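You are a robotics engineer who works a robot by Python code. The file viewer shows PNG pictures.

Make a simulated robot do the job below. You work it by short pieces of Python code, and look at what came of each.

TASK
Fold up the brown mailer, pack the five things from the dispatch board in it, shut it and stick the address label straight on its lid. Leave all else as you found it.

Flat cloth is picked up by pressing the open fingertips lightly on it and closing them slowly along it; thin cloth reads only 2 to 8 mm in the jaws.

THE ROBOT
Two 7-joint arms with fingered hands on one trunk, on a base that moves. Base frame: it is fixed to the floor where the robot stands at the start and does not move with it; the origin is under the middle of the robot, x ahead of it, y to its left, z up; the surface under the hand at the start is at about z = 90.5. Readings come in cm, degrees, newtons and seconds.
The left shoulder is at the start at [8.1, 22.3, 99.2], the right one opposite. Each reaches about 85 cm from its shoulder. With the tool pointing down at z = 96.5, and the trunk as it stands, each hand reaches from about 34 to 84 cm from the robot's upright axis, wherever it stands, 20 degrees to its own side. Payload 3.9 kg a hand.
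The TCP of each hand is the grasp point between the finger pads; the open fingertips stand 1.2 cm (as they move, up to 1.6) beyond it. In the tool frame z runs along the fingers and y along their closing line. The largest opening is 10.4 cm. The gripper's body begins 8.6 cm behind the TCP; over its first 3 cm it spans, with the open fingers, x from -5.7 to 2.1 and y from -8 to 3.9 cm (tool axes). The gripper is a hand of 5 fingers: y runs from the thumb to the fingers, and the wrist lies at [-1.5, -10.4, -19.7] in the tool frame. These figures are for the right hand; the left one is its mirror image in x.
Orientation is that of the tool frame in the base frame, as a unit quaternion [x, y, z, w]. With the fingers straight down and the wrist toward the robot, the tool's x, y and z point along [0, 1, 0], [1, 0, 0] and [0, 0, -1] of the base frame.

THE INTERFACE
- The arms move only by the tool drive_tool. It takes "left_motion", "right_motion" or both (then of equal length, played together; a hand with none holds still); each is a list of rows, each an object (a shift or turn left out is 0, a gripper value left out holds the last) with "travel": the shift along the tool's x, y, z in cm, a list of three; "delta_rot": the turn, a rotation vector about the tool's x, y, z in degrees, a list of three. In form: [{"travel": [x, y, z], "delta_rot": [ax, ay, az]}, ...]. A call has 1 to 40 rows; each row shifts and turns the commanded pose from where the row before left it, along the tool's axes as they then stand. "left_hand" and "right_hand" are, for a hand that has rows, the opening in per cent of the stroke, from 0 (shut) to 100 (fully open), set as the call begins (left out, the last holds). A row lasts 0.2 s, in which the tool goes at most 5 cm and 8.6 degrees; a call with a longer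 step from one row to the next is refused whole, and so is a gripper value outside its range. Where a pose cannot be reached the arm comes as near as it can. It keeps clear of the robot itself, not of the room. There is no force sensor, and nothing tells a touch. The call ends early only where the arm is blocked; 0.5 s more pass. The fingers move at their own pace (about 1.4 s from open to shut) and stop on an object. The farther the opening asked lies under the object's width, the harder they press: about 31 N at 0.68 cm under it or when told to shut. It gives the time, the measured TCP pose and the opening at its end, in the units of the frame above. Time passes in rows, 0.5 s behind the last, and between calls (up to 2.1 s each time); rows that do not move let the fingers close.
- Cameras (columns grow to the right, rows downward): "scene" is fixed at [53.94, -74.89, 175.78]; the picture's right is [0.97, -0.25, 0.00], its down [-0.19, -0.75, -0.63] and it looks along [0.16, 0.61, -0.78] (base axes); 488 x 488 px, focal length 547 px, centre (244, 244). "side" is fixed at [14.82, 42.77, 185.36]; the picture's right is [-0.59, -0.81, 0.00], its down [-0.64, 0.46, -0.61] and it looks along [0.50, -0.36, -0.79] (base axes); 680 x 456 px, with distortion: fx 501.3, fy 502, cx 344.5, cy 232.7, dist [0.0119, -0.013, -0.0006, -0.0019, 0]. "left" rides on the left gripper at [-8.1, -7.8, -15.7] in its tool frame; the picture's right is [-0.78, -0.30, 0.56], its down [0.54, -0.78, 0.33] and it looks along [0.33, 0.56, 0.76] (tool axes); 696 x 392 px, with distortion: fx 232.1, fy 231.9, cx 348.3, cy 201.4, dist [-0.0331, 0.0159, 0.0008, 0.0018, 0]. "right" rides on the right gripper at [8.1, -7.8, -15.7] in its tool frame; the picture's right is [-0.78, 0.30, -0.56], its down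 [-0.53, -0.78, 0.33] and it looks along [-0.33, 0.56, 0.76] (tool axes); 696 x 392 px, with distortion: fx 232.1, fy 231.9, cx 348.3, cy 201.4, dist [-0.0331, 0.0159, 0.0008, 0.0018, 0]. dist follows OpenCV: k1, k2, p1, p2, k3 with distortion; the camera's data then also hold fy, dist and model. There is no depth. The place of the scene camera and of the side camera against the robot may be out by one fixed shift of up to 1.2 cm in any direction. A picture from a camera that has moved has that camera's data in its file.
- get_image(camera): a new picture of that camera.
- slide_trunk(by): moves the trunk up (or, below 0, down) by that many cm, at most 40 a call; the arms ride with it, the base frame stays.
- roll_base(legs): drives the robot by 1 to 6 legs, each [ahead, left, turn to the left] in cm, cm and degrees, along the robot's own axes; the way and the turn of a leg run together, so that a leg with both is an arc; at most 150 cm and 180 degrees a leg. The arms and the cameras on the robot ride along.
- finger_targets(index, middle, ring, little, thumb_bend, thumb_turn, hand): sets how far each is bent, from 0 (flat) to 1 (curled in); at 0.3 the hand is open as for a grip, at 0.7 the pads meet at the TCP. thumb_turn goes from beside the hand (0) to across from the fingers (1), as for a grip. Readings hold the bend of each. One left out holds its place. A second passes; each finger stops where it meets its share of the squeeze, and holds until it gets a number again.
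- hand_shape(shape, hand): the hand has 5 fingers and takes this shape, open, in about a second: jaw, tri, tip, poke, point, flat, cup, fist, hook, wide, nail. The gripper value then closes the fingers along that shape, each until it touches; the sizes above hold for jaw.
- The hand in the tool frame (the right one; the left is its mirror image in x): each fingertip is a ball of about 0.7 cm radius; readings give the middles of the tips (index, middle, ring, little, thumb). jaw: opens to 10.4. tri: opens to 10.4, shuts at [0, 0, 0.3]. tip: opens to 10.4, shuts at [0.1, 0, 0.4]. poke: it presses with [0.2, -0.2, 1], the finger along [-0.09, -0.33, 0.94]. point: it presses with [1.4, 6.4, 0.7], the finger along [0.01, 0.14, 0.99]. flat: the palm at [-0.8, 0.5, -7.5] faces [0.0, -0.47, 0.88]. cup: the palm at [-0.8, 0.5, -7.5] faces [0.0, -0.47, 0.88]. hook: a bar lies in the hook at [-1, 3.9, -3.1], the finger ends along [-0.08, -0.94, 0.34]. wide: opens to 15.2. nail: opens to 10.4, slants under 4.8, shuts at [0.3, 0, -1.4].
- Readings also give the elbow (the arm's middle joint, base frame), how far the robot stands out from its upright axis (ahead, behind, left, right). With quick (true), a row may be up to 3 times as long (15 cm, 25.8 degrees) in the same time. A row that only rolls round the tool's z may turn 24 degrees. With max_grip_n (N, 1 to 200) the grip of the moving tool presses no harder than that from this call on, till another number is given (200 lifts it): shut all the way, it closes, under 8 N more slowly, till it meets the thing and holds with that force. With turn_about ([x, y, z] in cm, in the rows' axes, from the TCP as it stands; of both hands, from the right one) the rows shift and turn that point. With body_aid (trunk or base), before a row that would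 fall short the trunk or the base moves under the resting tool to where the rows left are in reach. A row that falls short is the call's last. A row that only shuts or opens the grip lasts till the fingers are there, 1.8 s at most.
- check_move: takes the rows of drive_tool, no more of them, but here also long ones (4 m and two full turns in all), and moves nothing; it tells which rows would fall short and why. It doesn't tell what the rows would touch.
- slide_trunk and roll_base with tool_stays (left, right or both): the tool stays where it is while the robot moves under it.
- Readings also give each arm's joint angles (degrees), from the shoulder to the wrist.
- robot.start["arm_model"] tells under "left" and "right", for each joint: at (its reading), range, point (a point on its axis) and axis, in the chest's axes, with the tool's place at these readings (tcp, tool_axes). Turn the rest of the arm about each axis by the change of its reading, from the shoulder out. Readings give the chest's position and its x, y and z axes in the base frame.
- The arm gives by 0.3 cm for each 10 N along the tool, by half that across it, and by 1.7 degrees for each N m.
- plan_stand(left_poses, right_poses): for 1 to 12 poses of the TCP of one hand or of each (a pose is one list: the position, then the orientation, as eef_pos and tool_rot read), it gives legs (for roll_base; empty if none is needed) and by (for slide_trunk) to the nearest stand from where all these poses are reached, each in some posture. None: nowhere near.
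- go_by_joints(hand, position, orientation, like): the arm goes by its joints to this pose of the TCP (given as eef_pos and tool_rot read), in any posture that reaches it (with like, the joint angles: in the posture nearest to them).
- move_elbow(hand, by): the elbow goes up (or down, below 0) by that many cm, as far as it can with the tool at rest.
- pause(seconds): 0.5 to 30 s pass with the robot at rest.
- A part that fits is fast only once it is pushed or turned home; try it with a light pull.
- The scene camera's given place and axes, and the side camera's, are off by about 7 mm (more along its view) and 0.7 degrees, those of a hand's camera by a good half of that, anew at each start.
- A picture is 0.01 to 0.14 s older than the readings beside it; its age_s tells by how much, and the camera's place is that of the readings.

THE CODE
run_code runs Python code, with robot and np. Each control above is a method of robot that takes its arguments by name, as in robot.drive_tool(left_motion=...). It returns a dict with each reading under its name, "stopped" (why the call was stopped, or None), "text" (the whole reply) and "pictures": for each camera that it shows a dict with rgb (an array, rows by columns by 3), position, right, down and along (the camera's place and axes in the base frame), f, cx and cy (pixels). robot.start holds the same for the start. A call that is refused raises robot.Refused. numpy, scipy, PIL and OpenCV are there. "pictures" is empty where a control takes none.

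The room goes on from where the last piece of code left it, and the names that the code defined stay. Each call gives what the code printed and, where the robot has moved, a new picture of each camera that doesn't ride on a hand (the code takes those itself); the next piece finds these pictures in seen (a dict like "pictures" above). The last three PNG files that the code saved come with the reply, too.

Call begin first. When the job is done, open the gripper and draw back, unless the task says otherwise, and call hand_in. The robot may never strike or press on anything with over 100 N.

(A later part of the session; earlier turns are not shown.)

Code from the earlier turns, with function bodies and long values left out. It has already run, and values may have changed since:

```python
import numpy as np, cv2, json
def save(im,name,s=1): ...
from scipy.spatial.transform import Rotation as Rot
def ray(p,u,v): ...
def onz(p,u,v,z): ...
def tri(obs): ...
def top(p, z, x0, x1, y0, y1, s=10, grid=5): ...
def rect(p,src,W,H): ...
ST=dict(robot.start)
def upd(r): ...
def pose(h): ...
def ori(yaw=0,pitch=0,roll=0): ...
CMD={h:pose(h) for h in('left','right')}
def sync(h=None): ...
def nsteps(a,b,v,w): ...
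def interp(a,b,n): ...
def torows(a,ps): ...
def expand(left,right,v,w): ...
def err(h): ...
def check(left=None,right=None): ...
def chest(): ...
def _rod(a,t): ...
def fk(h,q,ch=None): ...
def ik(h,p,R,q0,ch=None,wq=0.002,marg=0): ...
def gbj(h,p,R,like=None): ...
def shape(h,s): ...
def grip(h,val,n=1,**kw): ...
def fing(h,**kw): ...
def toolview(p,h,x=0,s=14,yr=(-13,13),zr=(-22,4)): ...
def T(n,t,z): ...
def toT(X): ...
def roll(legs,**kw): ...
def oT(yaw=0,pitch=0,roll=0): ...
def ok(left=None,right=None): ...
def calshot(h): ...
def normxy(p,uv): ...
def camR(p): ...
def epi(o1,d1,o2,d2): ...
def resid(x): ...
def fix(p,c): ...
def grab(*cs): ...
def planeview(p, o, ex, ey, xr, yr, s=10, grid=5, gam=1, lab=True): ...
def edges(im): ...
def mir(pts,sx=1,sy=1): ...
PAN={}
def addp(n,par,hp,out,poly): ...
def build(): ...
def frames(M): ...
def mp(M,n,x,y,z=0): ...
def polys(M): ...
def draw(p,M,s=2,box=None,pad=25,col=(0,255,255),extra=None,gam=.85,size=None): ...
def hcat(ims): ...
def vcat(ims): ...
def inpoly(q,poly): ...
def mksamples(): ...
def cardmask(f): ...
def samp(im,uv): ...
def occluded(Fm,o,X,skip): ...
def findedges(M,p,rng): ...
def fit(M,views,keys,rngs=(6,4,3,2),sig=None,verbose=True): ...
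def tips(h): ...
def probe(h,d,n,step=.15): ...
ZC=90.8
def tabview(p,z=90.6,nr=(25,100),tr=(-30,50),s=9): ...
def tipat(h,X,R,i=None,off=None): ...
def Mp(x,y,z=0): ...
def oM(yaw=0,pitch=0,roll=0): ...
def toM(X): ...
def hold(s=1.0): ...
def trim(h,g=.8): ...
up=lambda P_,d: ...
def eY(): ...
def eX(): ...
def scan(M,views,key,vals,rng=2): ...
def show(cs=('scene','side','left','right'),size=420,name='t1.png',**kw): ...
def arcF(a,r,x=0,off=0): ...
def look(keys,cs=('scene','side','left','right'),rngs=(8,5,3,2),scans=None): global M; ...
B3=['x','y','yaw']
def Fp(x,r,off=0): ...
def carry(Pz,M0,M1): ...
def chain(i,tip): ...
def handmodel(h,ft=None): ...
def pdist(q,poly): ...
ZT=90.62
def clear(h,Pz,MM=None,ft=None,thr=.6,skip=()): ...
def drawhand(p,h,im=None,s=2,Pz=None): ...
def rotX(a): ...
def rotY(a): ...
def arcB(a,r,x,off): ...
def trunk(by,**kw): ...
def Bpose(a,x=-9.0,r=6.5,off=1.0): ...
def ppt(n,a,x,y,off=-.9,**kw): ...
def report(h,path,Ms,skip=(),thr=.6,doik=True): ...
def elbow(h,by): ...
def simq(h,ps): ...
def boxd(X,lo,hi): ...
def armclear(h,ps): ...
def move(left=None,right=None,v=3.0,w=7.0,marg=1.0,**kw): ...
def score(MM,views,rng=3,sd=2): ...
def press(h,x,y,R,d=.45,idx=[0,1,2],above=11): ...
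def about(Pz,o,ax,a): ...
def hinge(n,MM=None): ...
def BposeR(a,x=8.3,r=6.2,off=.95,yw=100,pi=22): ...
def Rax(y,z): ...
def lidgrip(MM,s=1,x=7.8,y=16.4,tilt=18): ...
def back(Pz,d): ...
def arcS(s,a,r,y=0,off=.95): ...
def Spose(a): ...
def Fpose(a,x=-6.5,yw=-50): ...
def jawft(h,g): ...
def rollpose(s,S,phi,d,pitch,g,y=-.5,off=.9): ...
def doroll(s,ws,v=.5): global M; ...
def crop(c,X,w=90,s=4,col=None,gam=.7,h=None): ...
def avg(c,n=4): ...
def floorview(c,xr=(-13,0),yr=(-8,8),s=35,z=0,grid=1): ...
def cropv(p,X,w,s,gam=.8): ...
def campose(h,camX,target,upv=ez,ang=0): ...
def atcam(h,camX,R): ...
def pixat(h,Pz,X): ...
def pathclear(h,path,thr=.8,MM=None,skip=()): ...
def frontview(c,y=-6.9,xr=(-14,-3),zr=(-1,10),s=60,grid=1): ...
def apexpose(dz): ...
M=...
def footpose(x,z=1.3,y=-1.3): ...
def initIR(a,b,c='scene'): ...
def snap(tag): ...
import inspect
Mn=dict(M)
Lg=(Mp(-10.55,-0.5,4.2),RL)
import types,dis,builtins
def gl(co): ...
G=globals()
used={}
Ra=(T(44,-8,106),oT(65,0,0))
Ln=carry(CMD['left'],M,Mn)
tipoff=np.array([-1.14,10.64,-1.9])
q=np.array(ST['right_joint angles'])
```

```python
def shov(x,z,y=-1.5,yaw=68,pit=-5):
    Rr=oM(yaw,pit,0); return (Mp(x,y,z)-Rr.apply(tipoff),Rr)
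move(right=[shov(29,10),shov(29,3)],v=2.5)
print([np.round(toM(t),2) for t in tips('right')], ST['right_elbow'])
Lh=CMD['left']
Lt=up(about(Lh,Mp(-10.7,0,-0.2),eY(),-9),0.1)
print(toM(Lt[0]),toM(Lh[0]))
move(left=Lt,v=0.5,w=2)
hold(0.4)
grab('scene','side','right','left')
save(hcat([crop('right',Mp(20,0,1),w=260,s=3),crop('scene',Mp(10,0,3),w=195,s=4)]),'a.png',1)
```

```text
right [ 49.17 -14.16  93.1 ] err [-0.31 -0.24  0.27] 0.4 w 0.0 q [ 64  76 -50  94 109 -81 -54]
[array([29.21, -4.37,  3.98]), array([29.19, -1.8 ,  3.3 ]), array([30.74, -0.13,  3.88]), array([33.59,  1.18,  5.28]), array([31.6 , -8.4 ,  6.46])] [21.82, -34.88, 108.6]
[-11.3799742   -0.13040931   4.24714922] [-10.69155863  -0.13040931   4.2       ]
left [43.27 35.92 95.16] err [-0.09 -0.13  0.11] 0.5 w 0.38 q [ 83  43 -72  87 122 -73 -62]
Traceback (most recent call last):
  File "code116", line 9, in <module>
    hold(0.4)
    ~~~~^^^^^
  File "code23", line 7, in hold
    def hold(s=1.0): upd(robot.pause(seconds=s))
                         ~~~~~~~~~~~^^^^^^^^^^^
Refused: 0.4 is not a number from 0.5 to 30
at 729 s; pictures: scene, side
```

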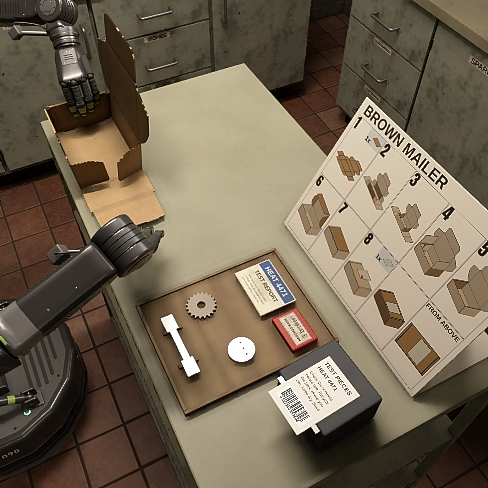

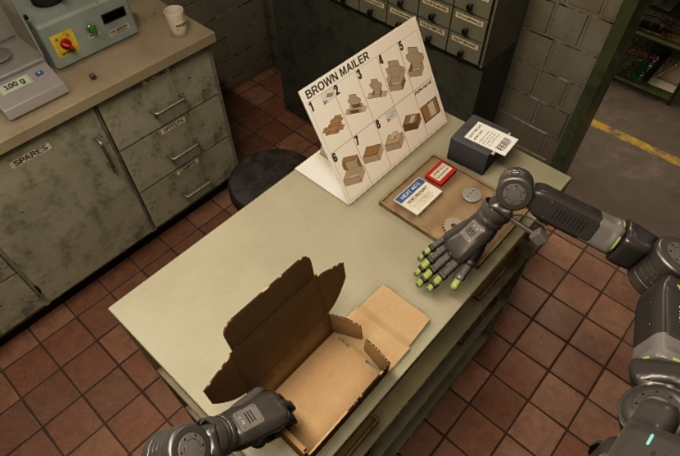

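```python
M0=dict(M)
grab('scene','side','right','left')
save(hcat([crop('right',Mp(20,0,1),w=260,s=3),crop('scene',Mp(10,0,3),w=195,s=4)]),'a.png',1)
M.update(ry=-2,z=91.1)
look(B3+['z','ry','rx','SR'],rngs=(10,6,4,3,2))
print(mp(M,'IR',26,0,0), mp(M,'IR',26,0,0)[2]-ZT)
show()
```

```text
fit 1038 0.48 {'x': 45.92, 'y': 25.42, 'yaw': 12.0, 'z': 90.87, 'ry': -1.7, 'rx': -0.8, 'SR': 0.3}
[5.12995263e+01 1.22907691e-03 9.17322731e+01] 1.112273129479732
at 729 s; pictures: a.png, t1.png
```

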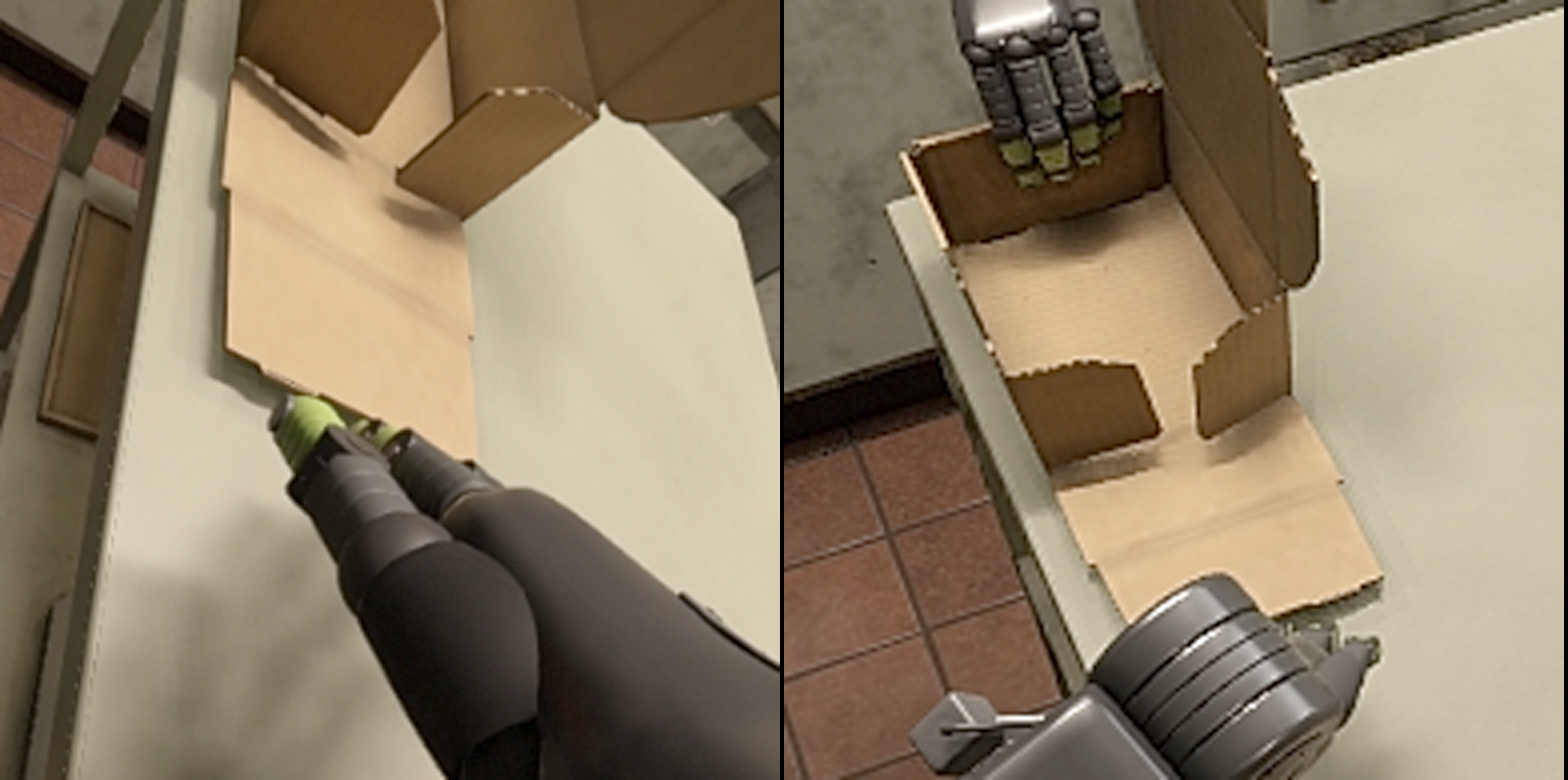

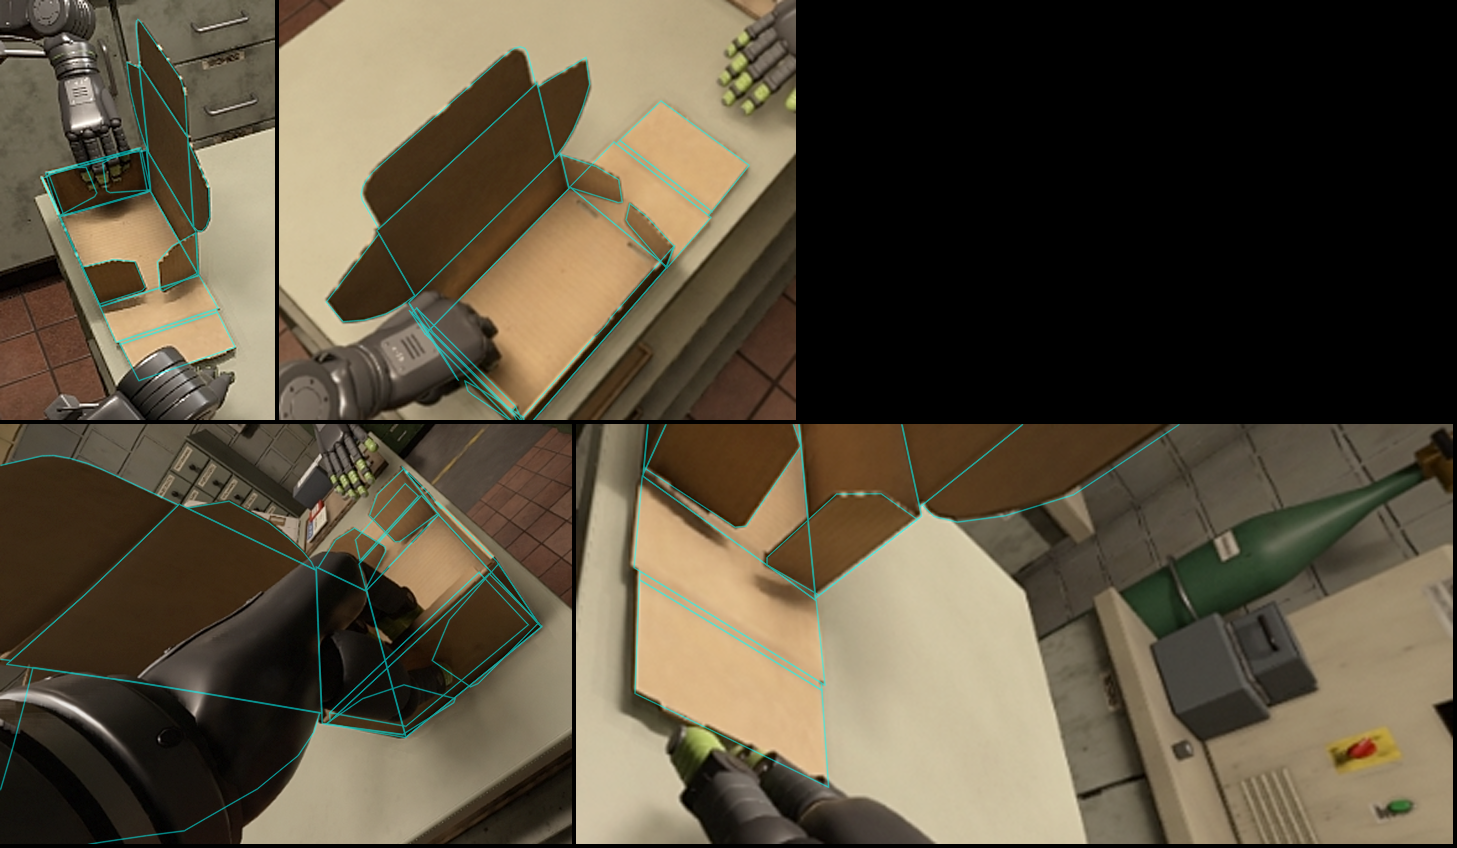

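```python
Mt=dict(M)
M.update(z=ZC,rx=0,ry=0)
Lt2=up(about(Lh,Mp(-10.7,0,-0.2),eY(),-13),0.15)
move(left=Lt2,v=0.5,w=2)
move(right=shov(28.5,0.75),v=1)
print([np.round(toM(t),2) for t in tips('right')], ST['right_elbow'])
Mflat=dict(M)
M.update(Mt); M.update(ry=-4,z=91.4)
look(B3+['z','ry','rx','SR'],rngs=(10,6,4,3,2))
print(mp(M,'IR',26,0,0)[2]-ZT)
Mt=dict(M); M.update(z=ZC,rx=0,ry=0)
save(hcat([crop('right',Mp(22,0,1),w=200,s=3),crop('side',Mp(24,0,3),w=150,s=4)]),'a.png',1)
```

```text
left [43.26 36.22 95.34] err [-0.06 -0.15  0.2 ] 0.4 w 0.39 q [ 82  44 -71  86 126 -72 -66]
right [ 46.99 -13.48  90.79] err [-0.36 -0.31  0.21] 0.2 w 0.0 q [ 62  80 -54 100 110 -74 -52]
[array([28.77, -4.47,  1.67]), array([28.74, -1.91,  0.99]), array([30.28, -0.22,  1.56]), array([33.12,  1.11,  2.96]), array([31.18, -8.49,  4.16])] [19.95, -35.83, 109.28]
fit 1025 0.46 {'x': 46.12, 'y': 25.62, 'yaw': 12.5, 'z': 91.37, 'ry': -4.3, 'rx': -1.5, 'SR': 0.1}
2.707751134001356
at 731 s; pictures: scene, side, a.png
```

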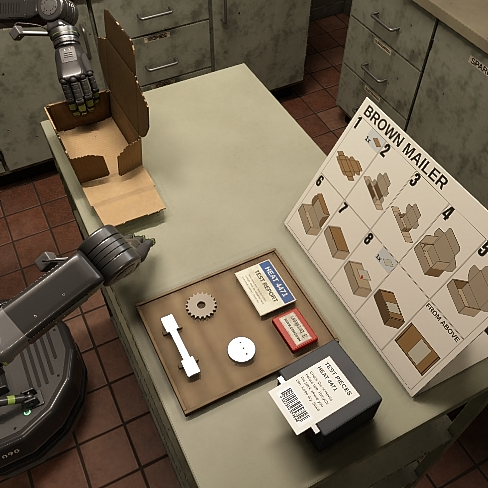

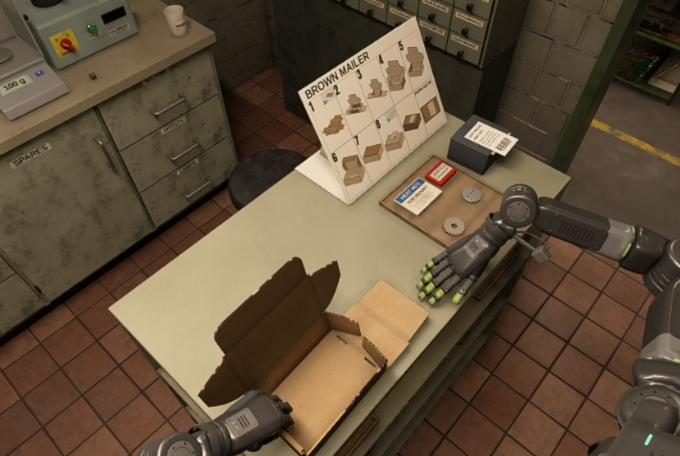

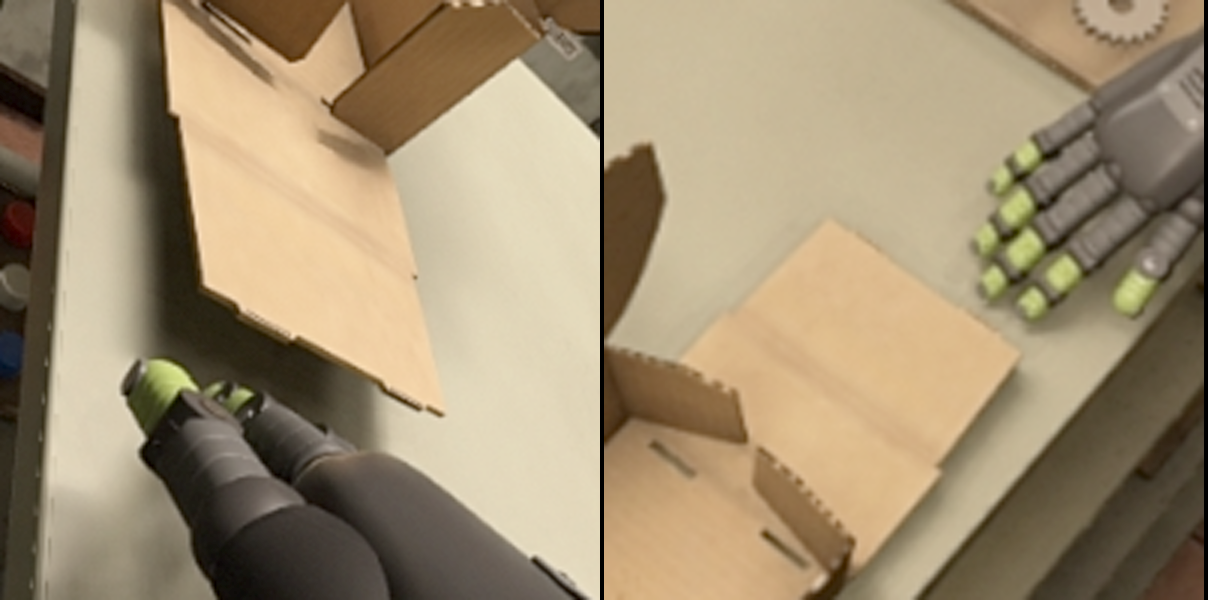

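```python
move(right=[shov(25.3,0.75),shov(24.0,1.3)],v=0.7)
move(left=Lh,right=shov(23.7,2.6),v=0.4,w=2)
def arcR(a,r=13,off=0.9,y=-1.0):
    a=np.radians(a); return shov(10.7+r*np.cos(a)+off*np.sin(a),r*np.sin(a)-off*np.cos(a),y)
move(right=[arcR(a) for a in (20,28,36,44,52)],v=0.8)
M.update(SR=46,PR=5,IR=5)
look(B3+['SR','IR','FR','BR'],scans=None,rngs=(10,6,4,3,2))
show()
```

```text
right [46.65 -8.77 91.14] err [-0.31 -0.2   0.01] 0.2 w 0.0 q [ 64  76 -54 104 106 -74 -43]
left [43.51 35.21 95.06] err [-0.02 -0.18  0.06] 0.3 w 0.4 q [ 88  39 -76  87 117 -76 -55]
right [46.61 -8.47 92.51] err [-0.28 -0.2   0.08] 0.3 w 0.0 q [ 65  76 -53 105 106 -75 -42]
right [46.28 -4.13 99.69] err [-0.17 -0.15  0.17] 0.3 w 0.0 q [ 76  69 -52 106 106 -84 -30]
fit 646 0.54 {'x': 46.19, 'y': 25.73, 'yaw': 12.6, 'SR': 45.1, 'IR': 9.7, 'FR': 72.4, 'BR': 63.0}
at 739 s; pictures: scene, side, t1.png
```

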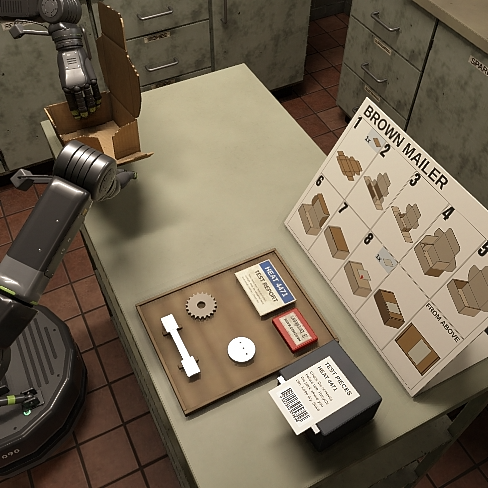

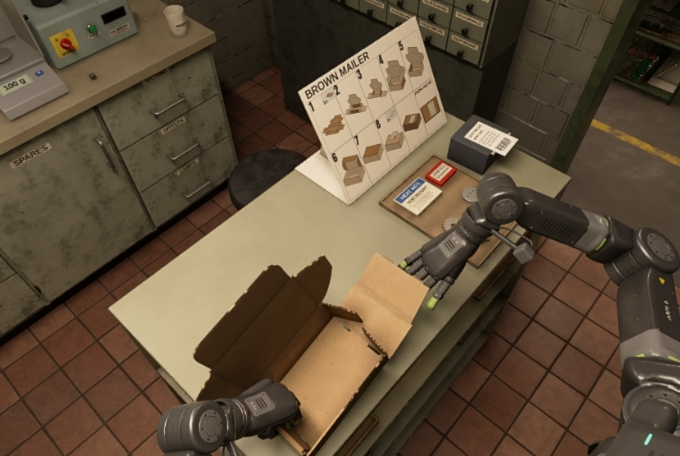

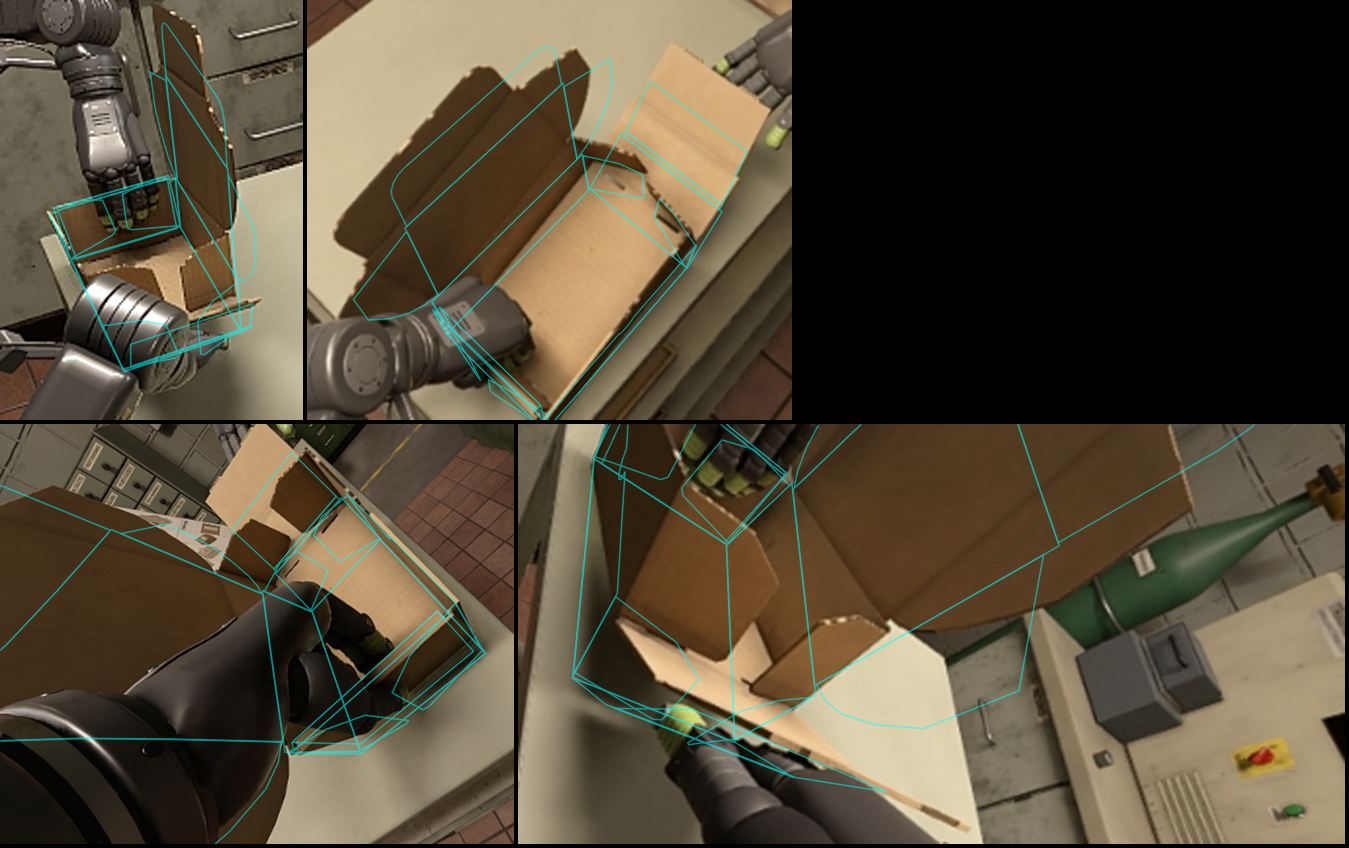

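```python
Mflat=dict(M)
best=[]
M.update(SR=22,PR=3,IR=5,FR=82,BR=70,ry=-12,z=ZC+10.7*np.sin(np.radians(12)),rx=0)
look(B3+['z','ry','rx'],rngs=(14,10,6,4))
look(B3+['z','ry','rx','SR','IR','FR','BR'],rngs=(10,6,4,3,2))
show()
print([np.round(toM(t),2) for t in tips('right')])
print([np.round(toM(t),2) for t in tips('left')])
```

```text
fit 1118 0.63 {'x': 46.29, 'y': 24.42, 'yaw': 12.5, 'z': 93.88, 'ry': -15.8, 'rx': -1.4}
fit 1055 0.48 {'x': 46.31, 'y': 24.4, 'yaw': 12.5, 'z': 93.85, 'ry': -16.6, 'rx': -1.5, 'SR': 17.5, 'IR': 9.0, 'FR': 81.2, 'BR': 70.2}
[array([19.89, -3.67,  1.58]), array([19.63, -1.15,  1.23]), array([21.14,  0.57,  1.46]), array([24.26,  1.89,  2.01]), array([22.75, -7.74,  3.5 ])]
[array([-9.66, -1.24,  3.75]), array([-9.56,  0.53,  3.8 ]), array([-9.43,  2.2 ,  4.2 ]), array([-8.73,  3.51,  5.18]), array([-11.53,  -0.38,   4.26])]
at 739 s; pictures: t1.png
```

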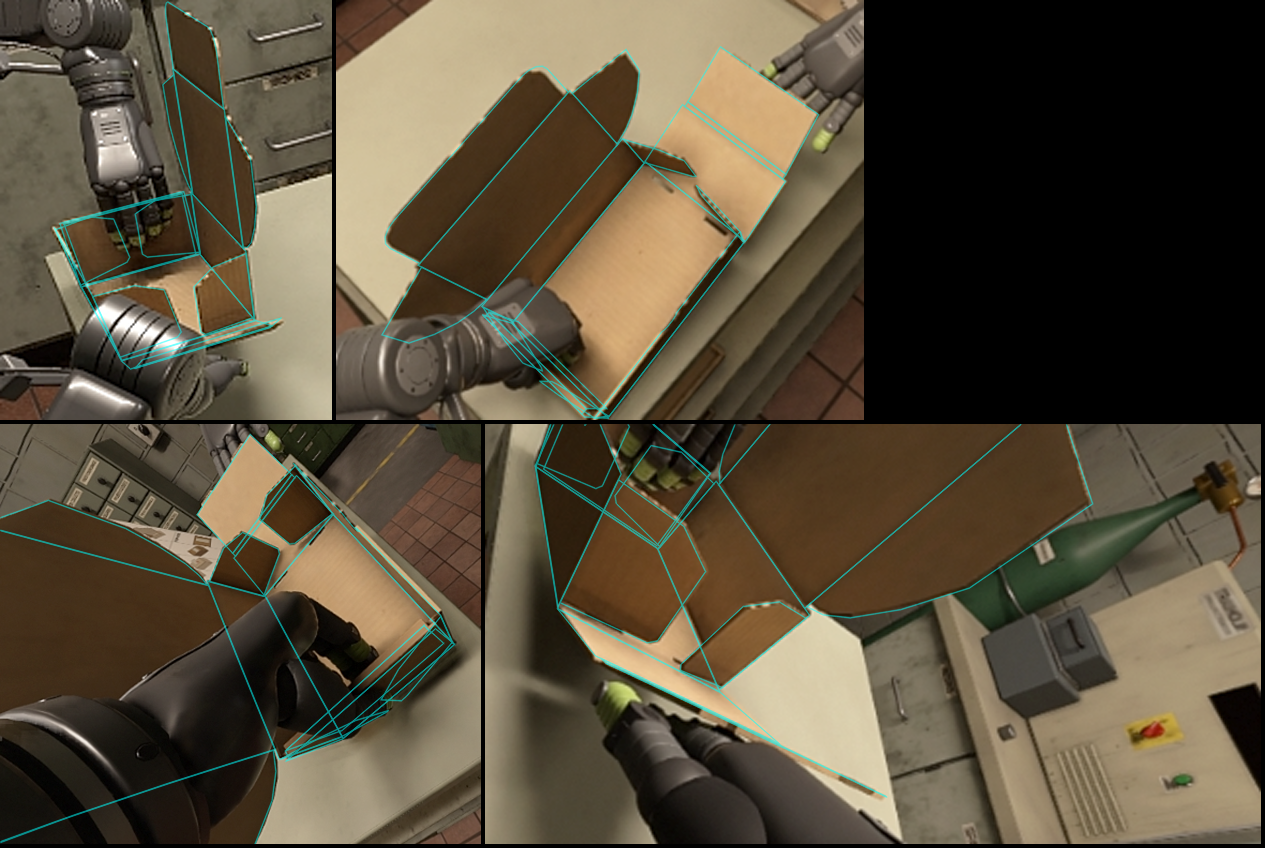

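```python
M.update(x=46.3,y=25.1,yaw=12.5,z=ZC,rx=0,ry=0)
move(right=[arcR(a) for a in (44,36,28,20,14)],v=0.8)
grip('left',35,2)
M.update(SR=16,PR=3,IR=5,SL=88)
look(B3+['z','ry','SR','IR'],rngs=(10,6,4,3,2))
print(M['z'],M['ry'])
M.update(z=ZC,ry=0,rx=0)
move(left=up(CMD['left'],7),v=2)
grip('left',0,2,max_grip_n=31)
for x in (-3,-4,-5):
  for yaw in (-90,-75,-60):
    for y in (-1,-2):
        Pz=(Mp(x,y,0.9),oM(yaw,0,0))
        print(x,y,yaw,clear('left',Pz,thr=1.5,skip=('floor','table')))
```

```text
right [47.23 -8.66 92.35] err [-0.29 -0.14  0.24] 0.3 w 0.0 q [ 65  75 -53 103 106 -76 -43]
fit 1052 0.48 {'x': 46.04, 'y': 24.66, 'yaw': 11.2, 'z': 91.5, 'ry': -5.3, 'SR': 8.8, 'IR': 4.4}
91.50399994043981 -5.326165931436461
left [ 43.28  35.26 102.01] err [-0.25 -0.13  0.01] 0.4 w 3.65 q [ 95  38 -74  85 120 -81 -52]
-3 -1 -90 {'base': ('idx2', -0.2), 'table': ('idx2', -0.0)}
-3 -2 -90 {'base': ('idx2', -0.2), 'table': ('idx2', -0.0)}
-3 -1 -75 {'base': ('idx2', -0.2), 'table': ('idx2', -0.0)}
-3 -2 -75 {'base': ('idx2', -0.2), 'table': ('idx2', -0.0)}
-3 -1 -60 {'base': ('idx2', -0.2), 'table': ('idx2', -0.0)}
-3 -2 -60 {'base': ('idx2', -0.2), 'table': ('idx2', -0.0)}
-4 -1 -90 {'base': ('idx2', -0.2), 'table': ('idx2', -0.0)}
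-4 -2 -90 {'base': ('idx2', -0.2), 'table': ('idx2', -0.0)}
-4 -1 -75 {'base': ('idx2', -0.2), 'table': ('idx2', -0.0)}
-4 -2 -75 {'base': ('idx2', -0.2), 'table': ('idx2', -0.0)}
-4 -1 -60 {'base': ('idx2', -0.2), 'table': ('idx2', -0.0)}
-4 -2 -60 {'base': ('idx2', -0.2), 'table': ('idx2', -0.0)}
-5 -1 -90 {'base': ('idx2', -0.2), 'SL': ('thumb0', 1.5), 'PL': ('thumb0', 0.8), 'IL': ('thumb0', 0.7), 'table': ('idx2', -0.0)}
-5 -2 -90 {'base': ('idx2', -0.2), 'SL': ('thumb0', 1.5), 'PL': ('thumb0', 0.8), 'IL': ('thumb0', 0.7), 'table': ('idx2', -0.0)}
-5 -1 -75 {'base': ('idx2', -0.2), 'PL': ('thumb0', 0.9), 'IL': ('thumb0', 0.8), 'table': ('idx2', -0.0)}
-5 -2 -75 {'base': ('idx2', -0.2), 'PL': ('thumb0', 0.9), 'IL': ('thumb0', 0.8), 'table': ('idx2', -0.0)}
-5 -1 -60 {'base': ('idx2', -0.2), 'PL': ('thumb0', 1.3), 'IL': ('thumb0', 1.1), 'table': ('idx2', -0.0)}
-5 -2 -60 {'base': ('idx2', -0.2), 'PL': ('thumb0', 1.3), 'IL': ('thumb0', 1.1), 'table': ('idx2', -0.0)}
at 747 s; pictures: scene, side
```

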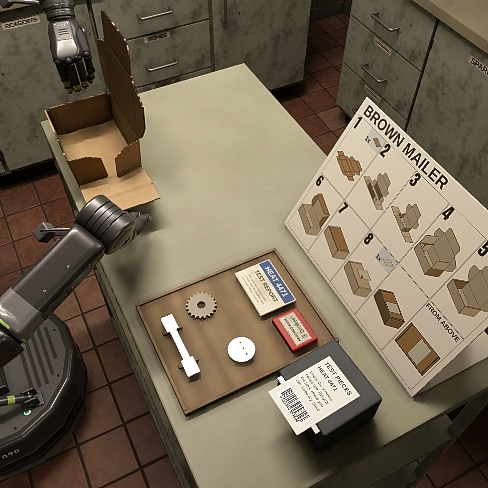

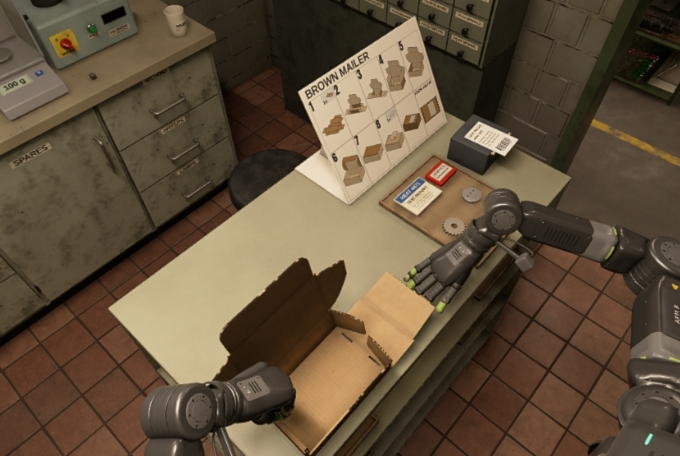

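```python
Mk=dict(M); M.update(z=91.5,ry=-5.3)
look(B3+['z','ry','SR','IR'],rngs=(10,6,4,3,2))
M.update(z=ZC,ry=0,rx=0)
RLp=oM(-75,0,0)
move(left=(Mp(-4.3,-1.5,11),RLp),v=2)
press('left',-4.3,-1.5,RLp)
M.update(SR=18)
look(B3+['SR','IR'],rngs=(10,6,4,3,2))
print([np.round(toM(t),2) for t in tips('right')])
print([np.round(toM(t),2) for t in tips('left')])
show()
```

```text
fit 1128 0.46 {'x': 46.06, 'y': 24.75, 'yaw': 11.3, 'z': 91.42, 'ry': -5.2, 'SR': 9.0, 'IR': 4.1}
left [ 43.63  28.61 101.94] err [-0.12 -0.06  0.14] 0.1 w 0.03 q [100  35 -81  98 105 -66 -14]
press left (array([-0.  , -0.01,  0.57]), 0.2) [0.67 0.83 1.12 2.34 1.09]
fit 1009 0.49 {'x': 45.87, 'y': 24.9, 'yaw': 11.6, 'SR': 15.0, 'IR': 10.5}
[array([23.72, -3.06,  2.68]), array([23.51, -0.4 ,  2.48]), array([24.97,  1.3 ,  2.97]), array([27.79,  2.66,  4.38]), array([25.97, -6.95,  5.58])]
[array([-3.72, -2.98,  0.67]), array([-4.13, -1.29,  0.83]), array([-4.48,  0.28,  1.12]), array([-4.57,  1.81,  2.34]), array([-4.15, -2.24,  1.09])]
at 752 s; pictures: scene, side, t1.png
```

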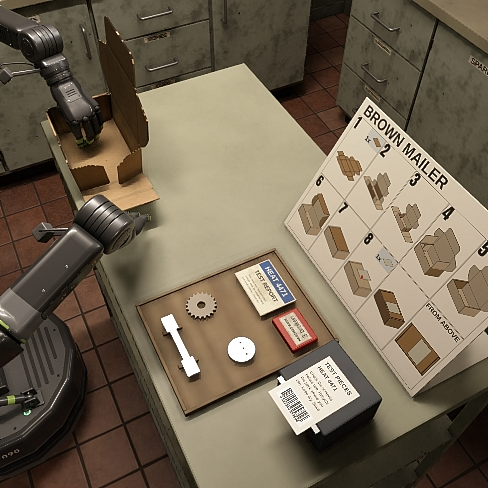

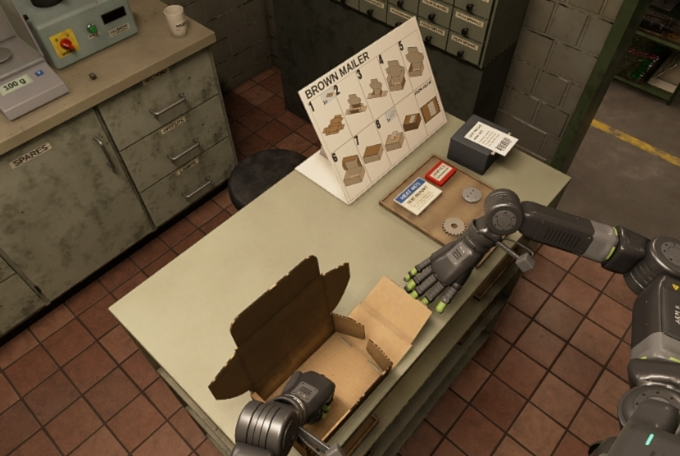

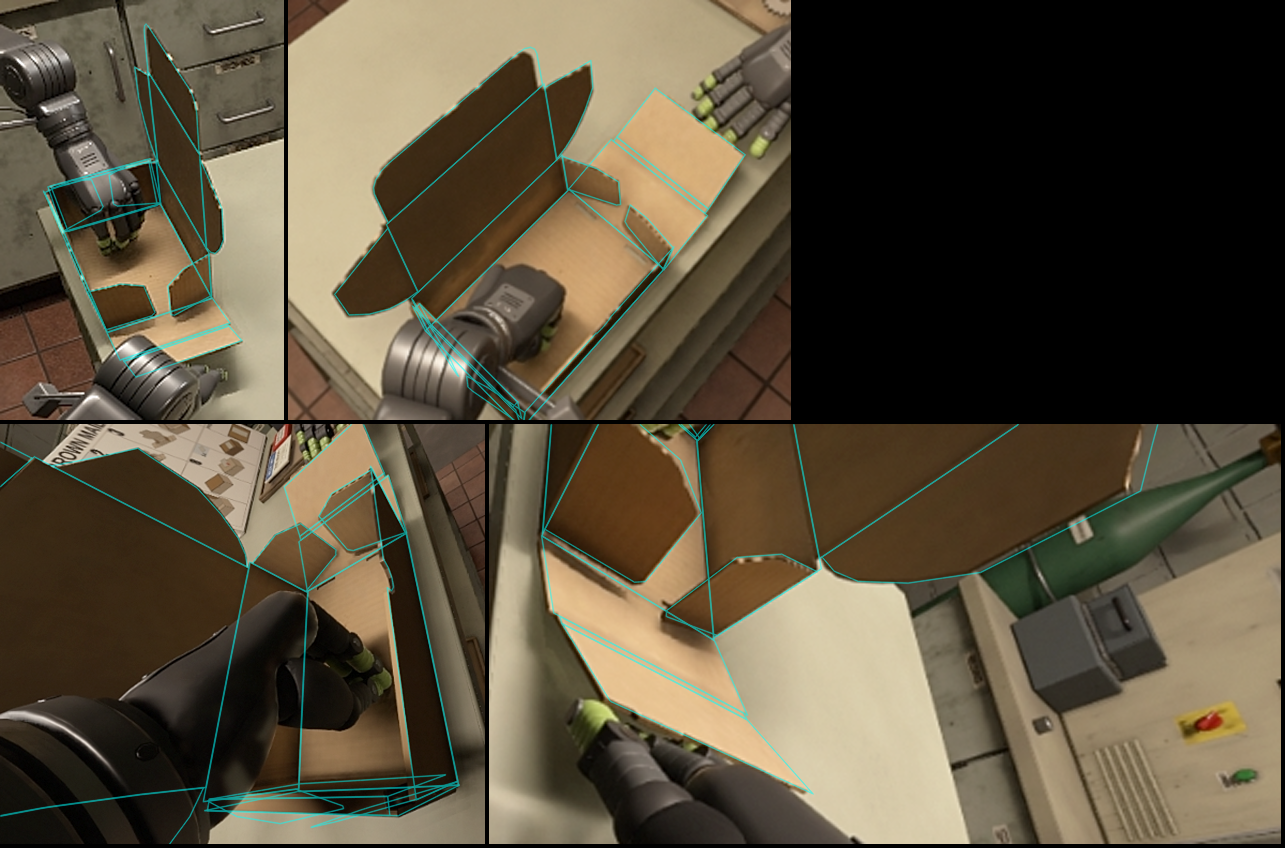

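```python
move(right=[arcR(a,r=12.3) for a in (20,28,36,44,52,60)],v=0.8)
M.update(SR=50,IR=15,PR=10)
look(B3+['SR','IR','BR','FR','B','F'],rngs=(10,6,4,3,2))
print([np.round(toM(t),2) for t in tips('right')])
show()
```

```text
right [ 45.07  -3.27 100.29] err [-0.31 -0.32  0.25] 0.2 w 0.0 q [ 78  69 -52 109 106 -84 -26]
fit 893 0.48 {'x': 45.89, 'y': 24.95, 'yaw': 11.5, 'SR': 53.4, 'IR': 7.3, 'BR': 70.0, 'FR': 84.8, 'B': 84.3, 'F': 83.5}
[array([18.23, -4.  , 10.79]), array([17.66, -1.43, 10.77]), array([19.46,  0.31, 11.06]), array([22.29,  1.64, 12.47]), array([20.39, -7.96, 13.63])]
at 756 s; pictures: scene, side, t1.png
```

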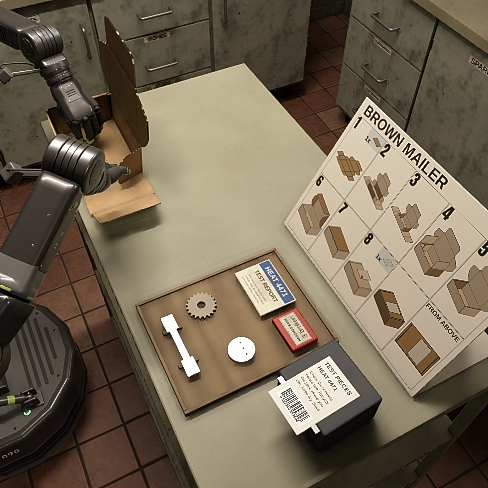

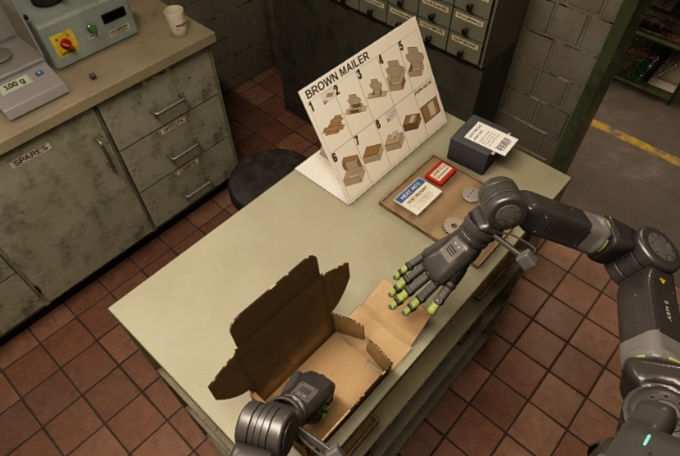

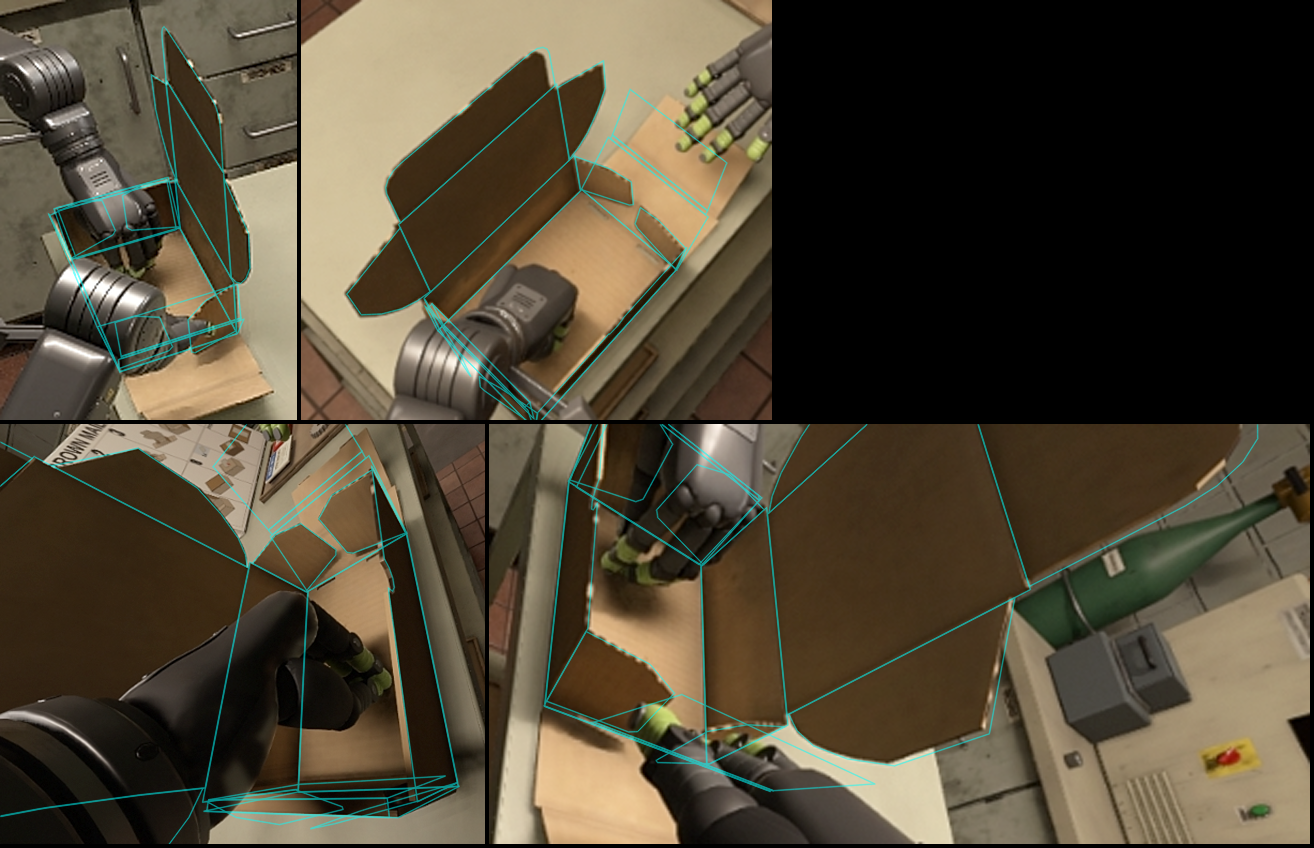

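```python
M.update(SR=3,PR=5,IR=5)
look(['SR','IR','BR','FR'],rngs=(14,10,6,4,3,2))
look(B3+['SR','PR','IR','BR','FR','B','F'],rngs=(6,4,3,2))
for k in ('SR','IR'): print(k, toM(mp(M,k,18.1 if k=='SR' else 25.9,0,0)).round(2))
print(PAN['BR'])
print(PAN['FR'])
show()
```

```text
fit 1014 0.5 {'SR': 6.6, 'IR': 16.5, 'BR': 71.7, 'FR': 84.6}
fit 1021 0.48 {'x': 45.89, 'y': 24.94, 'yaw': 11.5, 'SR': 6.3, 'PR': 6.1, 'IR': 15.9, 'BR': 71.9, 'FR': 84.6, 'B': 84.2, 'F': 83.6}
SR [18.05  0.    0.82]
IR [24.98  0.    4.36]
{'par': 'B', 'hp': array([10.5,  0. ,  0. ]), 'out': array([1., 0., 0.]), 'poly': array([[10.5 , 13.95,  0.  ],
       [10.5 ,  7.2 ,  0.  ],
       [16.4 ,  7.3 ,  0.  ],
       [16.9 ,  7.7 ,  0.  ],
       [16.9 , 12.4 ,  0.  ],
       [14.5 , 13.7 ,  0.  ]])}
{'par': 'F', 'hp': array([10.5,  0. ,  0. ]), 'out': array([1., 0., 0.]), 'poly': array([[ 10.5 , -13.95,   0.  ],
       [ 10.5 ,  -7.2 ,   0.  ],
       [ 16.4 ,  -7.3 ,   0.  ],
       [ 16.9 ,  -7.7 ,   0.  ],
       [ 16.9 , -12.4 ,   0.  ],
       [ 14.5 , -13.7 ,   0.  ]])}
at 756 s; pictures: t1.png
```

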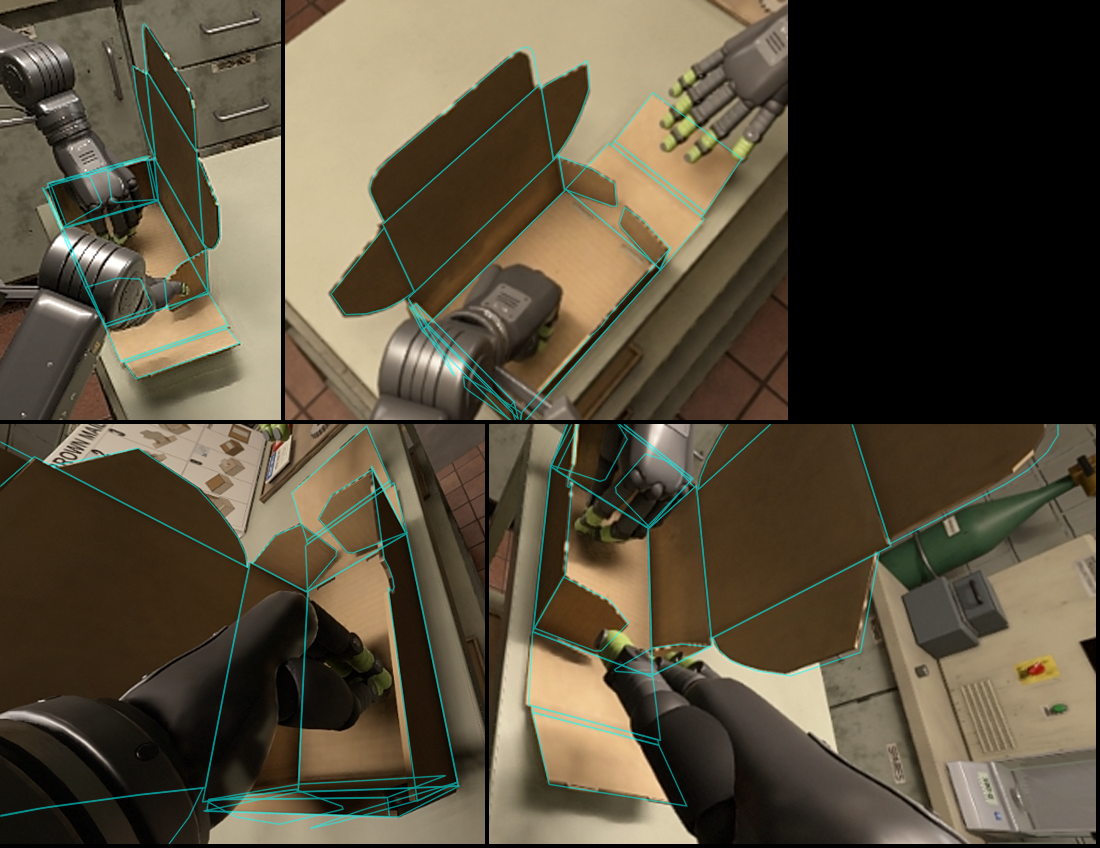

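```python
move(right=up(CMD['right'],6),v=2)
shape('right','poke'); hold(0.8)
print(ST['right_fingertips'])
for yaw,pit in ((0,15),(20,15),(40,15),(40,25),(60,20),(20,25)):
    Rr=oM(yaw,pit,0)
    out=[]
    for x,br in ((14.2,72),(12.7,72),(10.5,100),(8.5,128)):
        MM=dict(M); MM['BR']=br
        Pz=tipat('right',Mp(x,3.4,5.0),Rr,0)
        out.append(clear('right',Pz,MM,thr=1.0))
    print(yaw,pit,out, ik('right',Pz[0],Pz[1],np.array(ST['right_joint angles']))[1].round(3))
```

```text
right [ 45.15  -3.13 106.3 ] err [-0.23 -0.18  0.26] 0.2 w 0.0 q [ 85  64 -49 105 108 -93 -23]
[[0.17, -0.02, 0.32], [-0.93, -0.4, -4.72], [-2.46, -0.74, -5.54], [-3.68, -0.84, -6.13], [0.65, -0.33, -4.06]]
0 15 [{}, {'BR': ('idx1', -0.1), 'LR': ('mid0', 0.9)}, {'BR': ('idx1', -0.6), 'LR': ('mid0', 0.9)}, {'L': ('mid0', 0.9), 'BR': ('idx1', -0.7), 'LR': ('mid0', 0.9)}] 0.002
20 15 [{'LR': ('mid0', 0.8)}, {'BR': ('idx1', -0.4), 'LR': ('mid0', 0.7)}, {'L': ('mid0', 0.9), 'BR': ('idx1', -0.9), 'LR': ('mid0', 0.6)}, {'L': ('mid0', 0.6), 'BR': ('idx1', -0.8), 'LR': ('ring0', 0.8)}] 0.002
40 15 [{'BR': ('idx1', 0.7), 'LR': ('ring0', 0.7)}, {'BR': ('idx1', -0.7), 'LR': ('lit0', 0.4)}, {'L': ('mid0', 0.7), 'BR': ('idx2', -0.8), 'LR': ('lit0', 0.3)}, {'L': ('ring0', 0.3), 'BR': ('idx2', -0.7), 'LR': ('lit0', 0.3)}] 0.001
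40 25 [{'BR': ('idx1', 0.9)}, {'BR': ('idx1', -0.5)}, {'FR': ('thumb1', 0.8), 'BR': ('idx1', -0.7)}, {'FR': ('thumb1', 0.6), 'BR': ('idx2', -0.4)}] 0.002
60 20 [{'BR': ('idx1', 0.7), 'LR': ('lit0', 0.3)}, {'BR': ('idx1', -0.7), 'LR': ('lit0', -0.1)}, {'L': ('ring0', 0.7), 'BR': ('idx1', -0.8), 'LR': ('lit0', -0.1)}, {'L': ('lit0', -0.0), 'BR': ('idx2', -0.5), 'LR': ('lit0', -0.1)}] 0.001
20 25 [{}, {'BR': ('idx1', -0.4)}, {'FR': ('thumb1', 0.3), 'BR': ('idx1', -0.6)}, {'BR': ('idx1', -0.4)}] 0.002
at 760 s; pictures: scene, side
```

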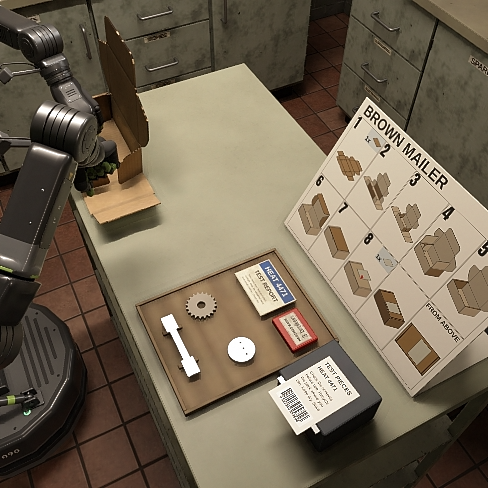

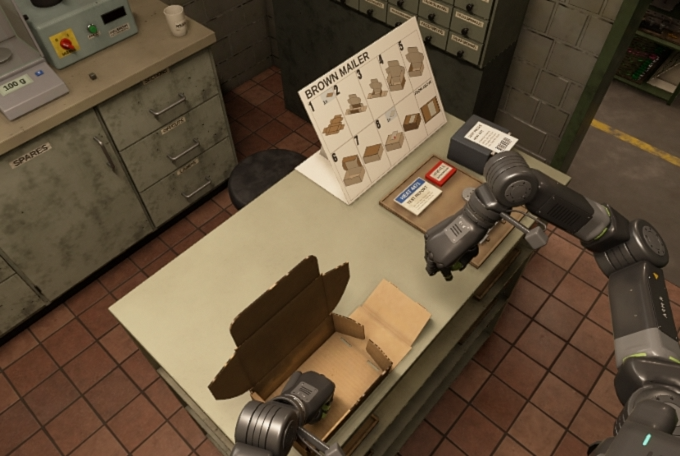

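```python
Rr=oM(40,25,0)
pk=lambda x,y,z: tipat('right',Mp(x,y,z),Rr,0)
move(right=[pk(17,1.5,12),pk(14.8,3.2,8),pk(14.5,3.3,5.2)],v=2)
move(right=[pk(8.7,3.3,5.2)],v=0.7)
M['BR']=128
look(['BR','FR'])
move(right=[pk(14,3.3,5.2),pk(16,2,11)],v=1.5)
M['BR']=84
look(B3+['BR','FR','B','F'])
show()
```

```text
right [51.78 11.22 96.47] err [-0.3   0.03  0.17] 0.3 w 0.0 q [ 62  60 -55 119  61 -43  20]
right [50.71 16.82 96.41] err [-0.21 -0.05  0.11] 0.4 w 0.0 q [ 63  50 -56 120  50 -50  29]
fit 918 0.5 {'BR': 124.3, 'FR': 85.0}
right [ 51.07   9.4  102.24] err [-0.04 -0.06  0.14] 0.3 w 0.0 q [ 69  64 -52 121  70 -48  18]
fit 1040 0.49 {'x': 45.86, 'y': 24.93, 'yaw': 11.6, 'BR': 82.2, 'FR': 83.1, 'B': 84.0, 'F': 84.0}
at 767 s; pictures: scene, side, t1.png
```

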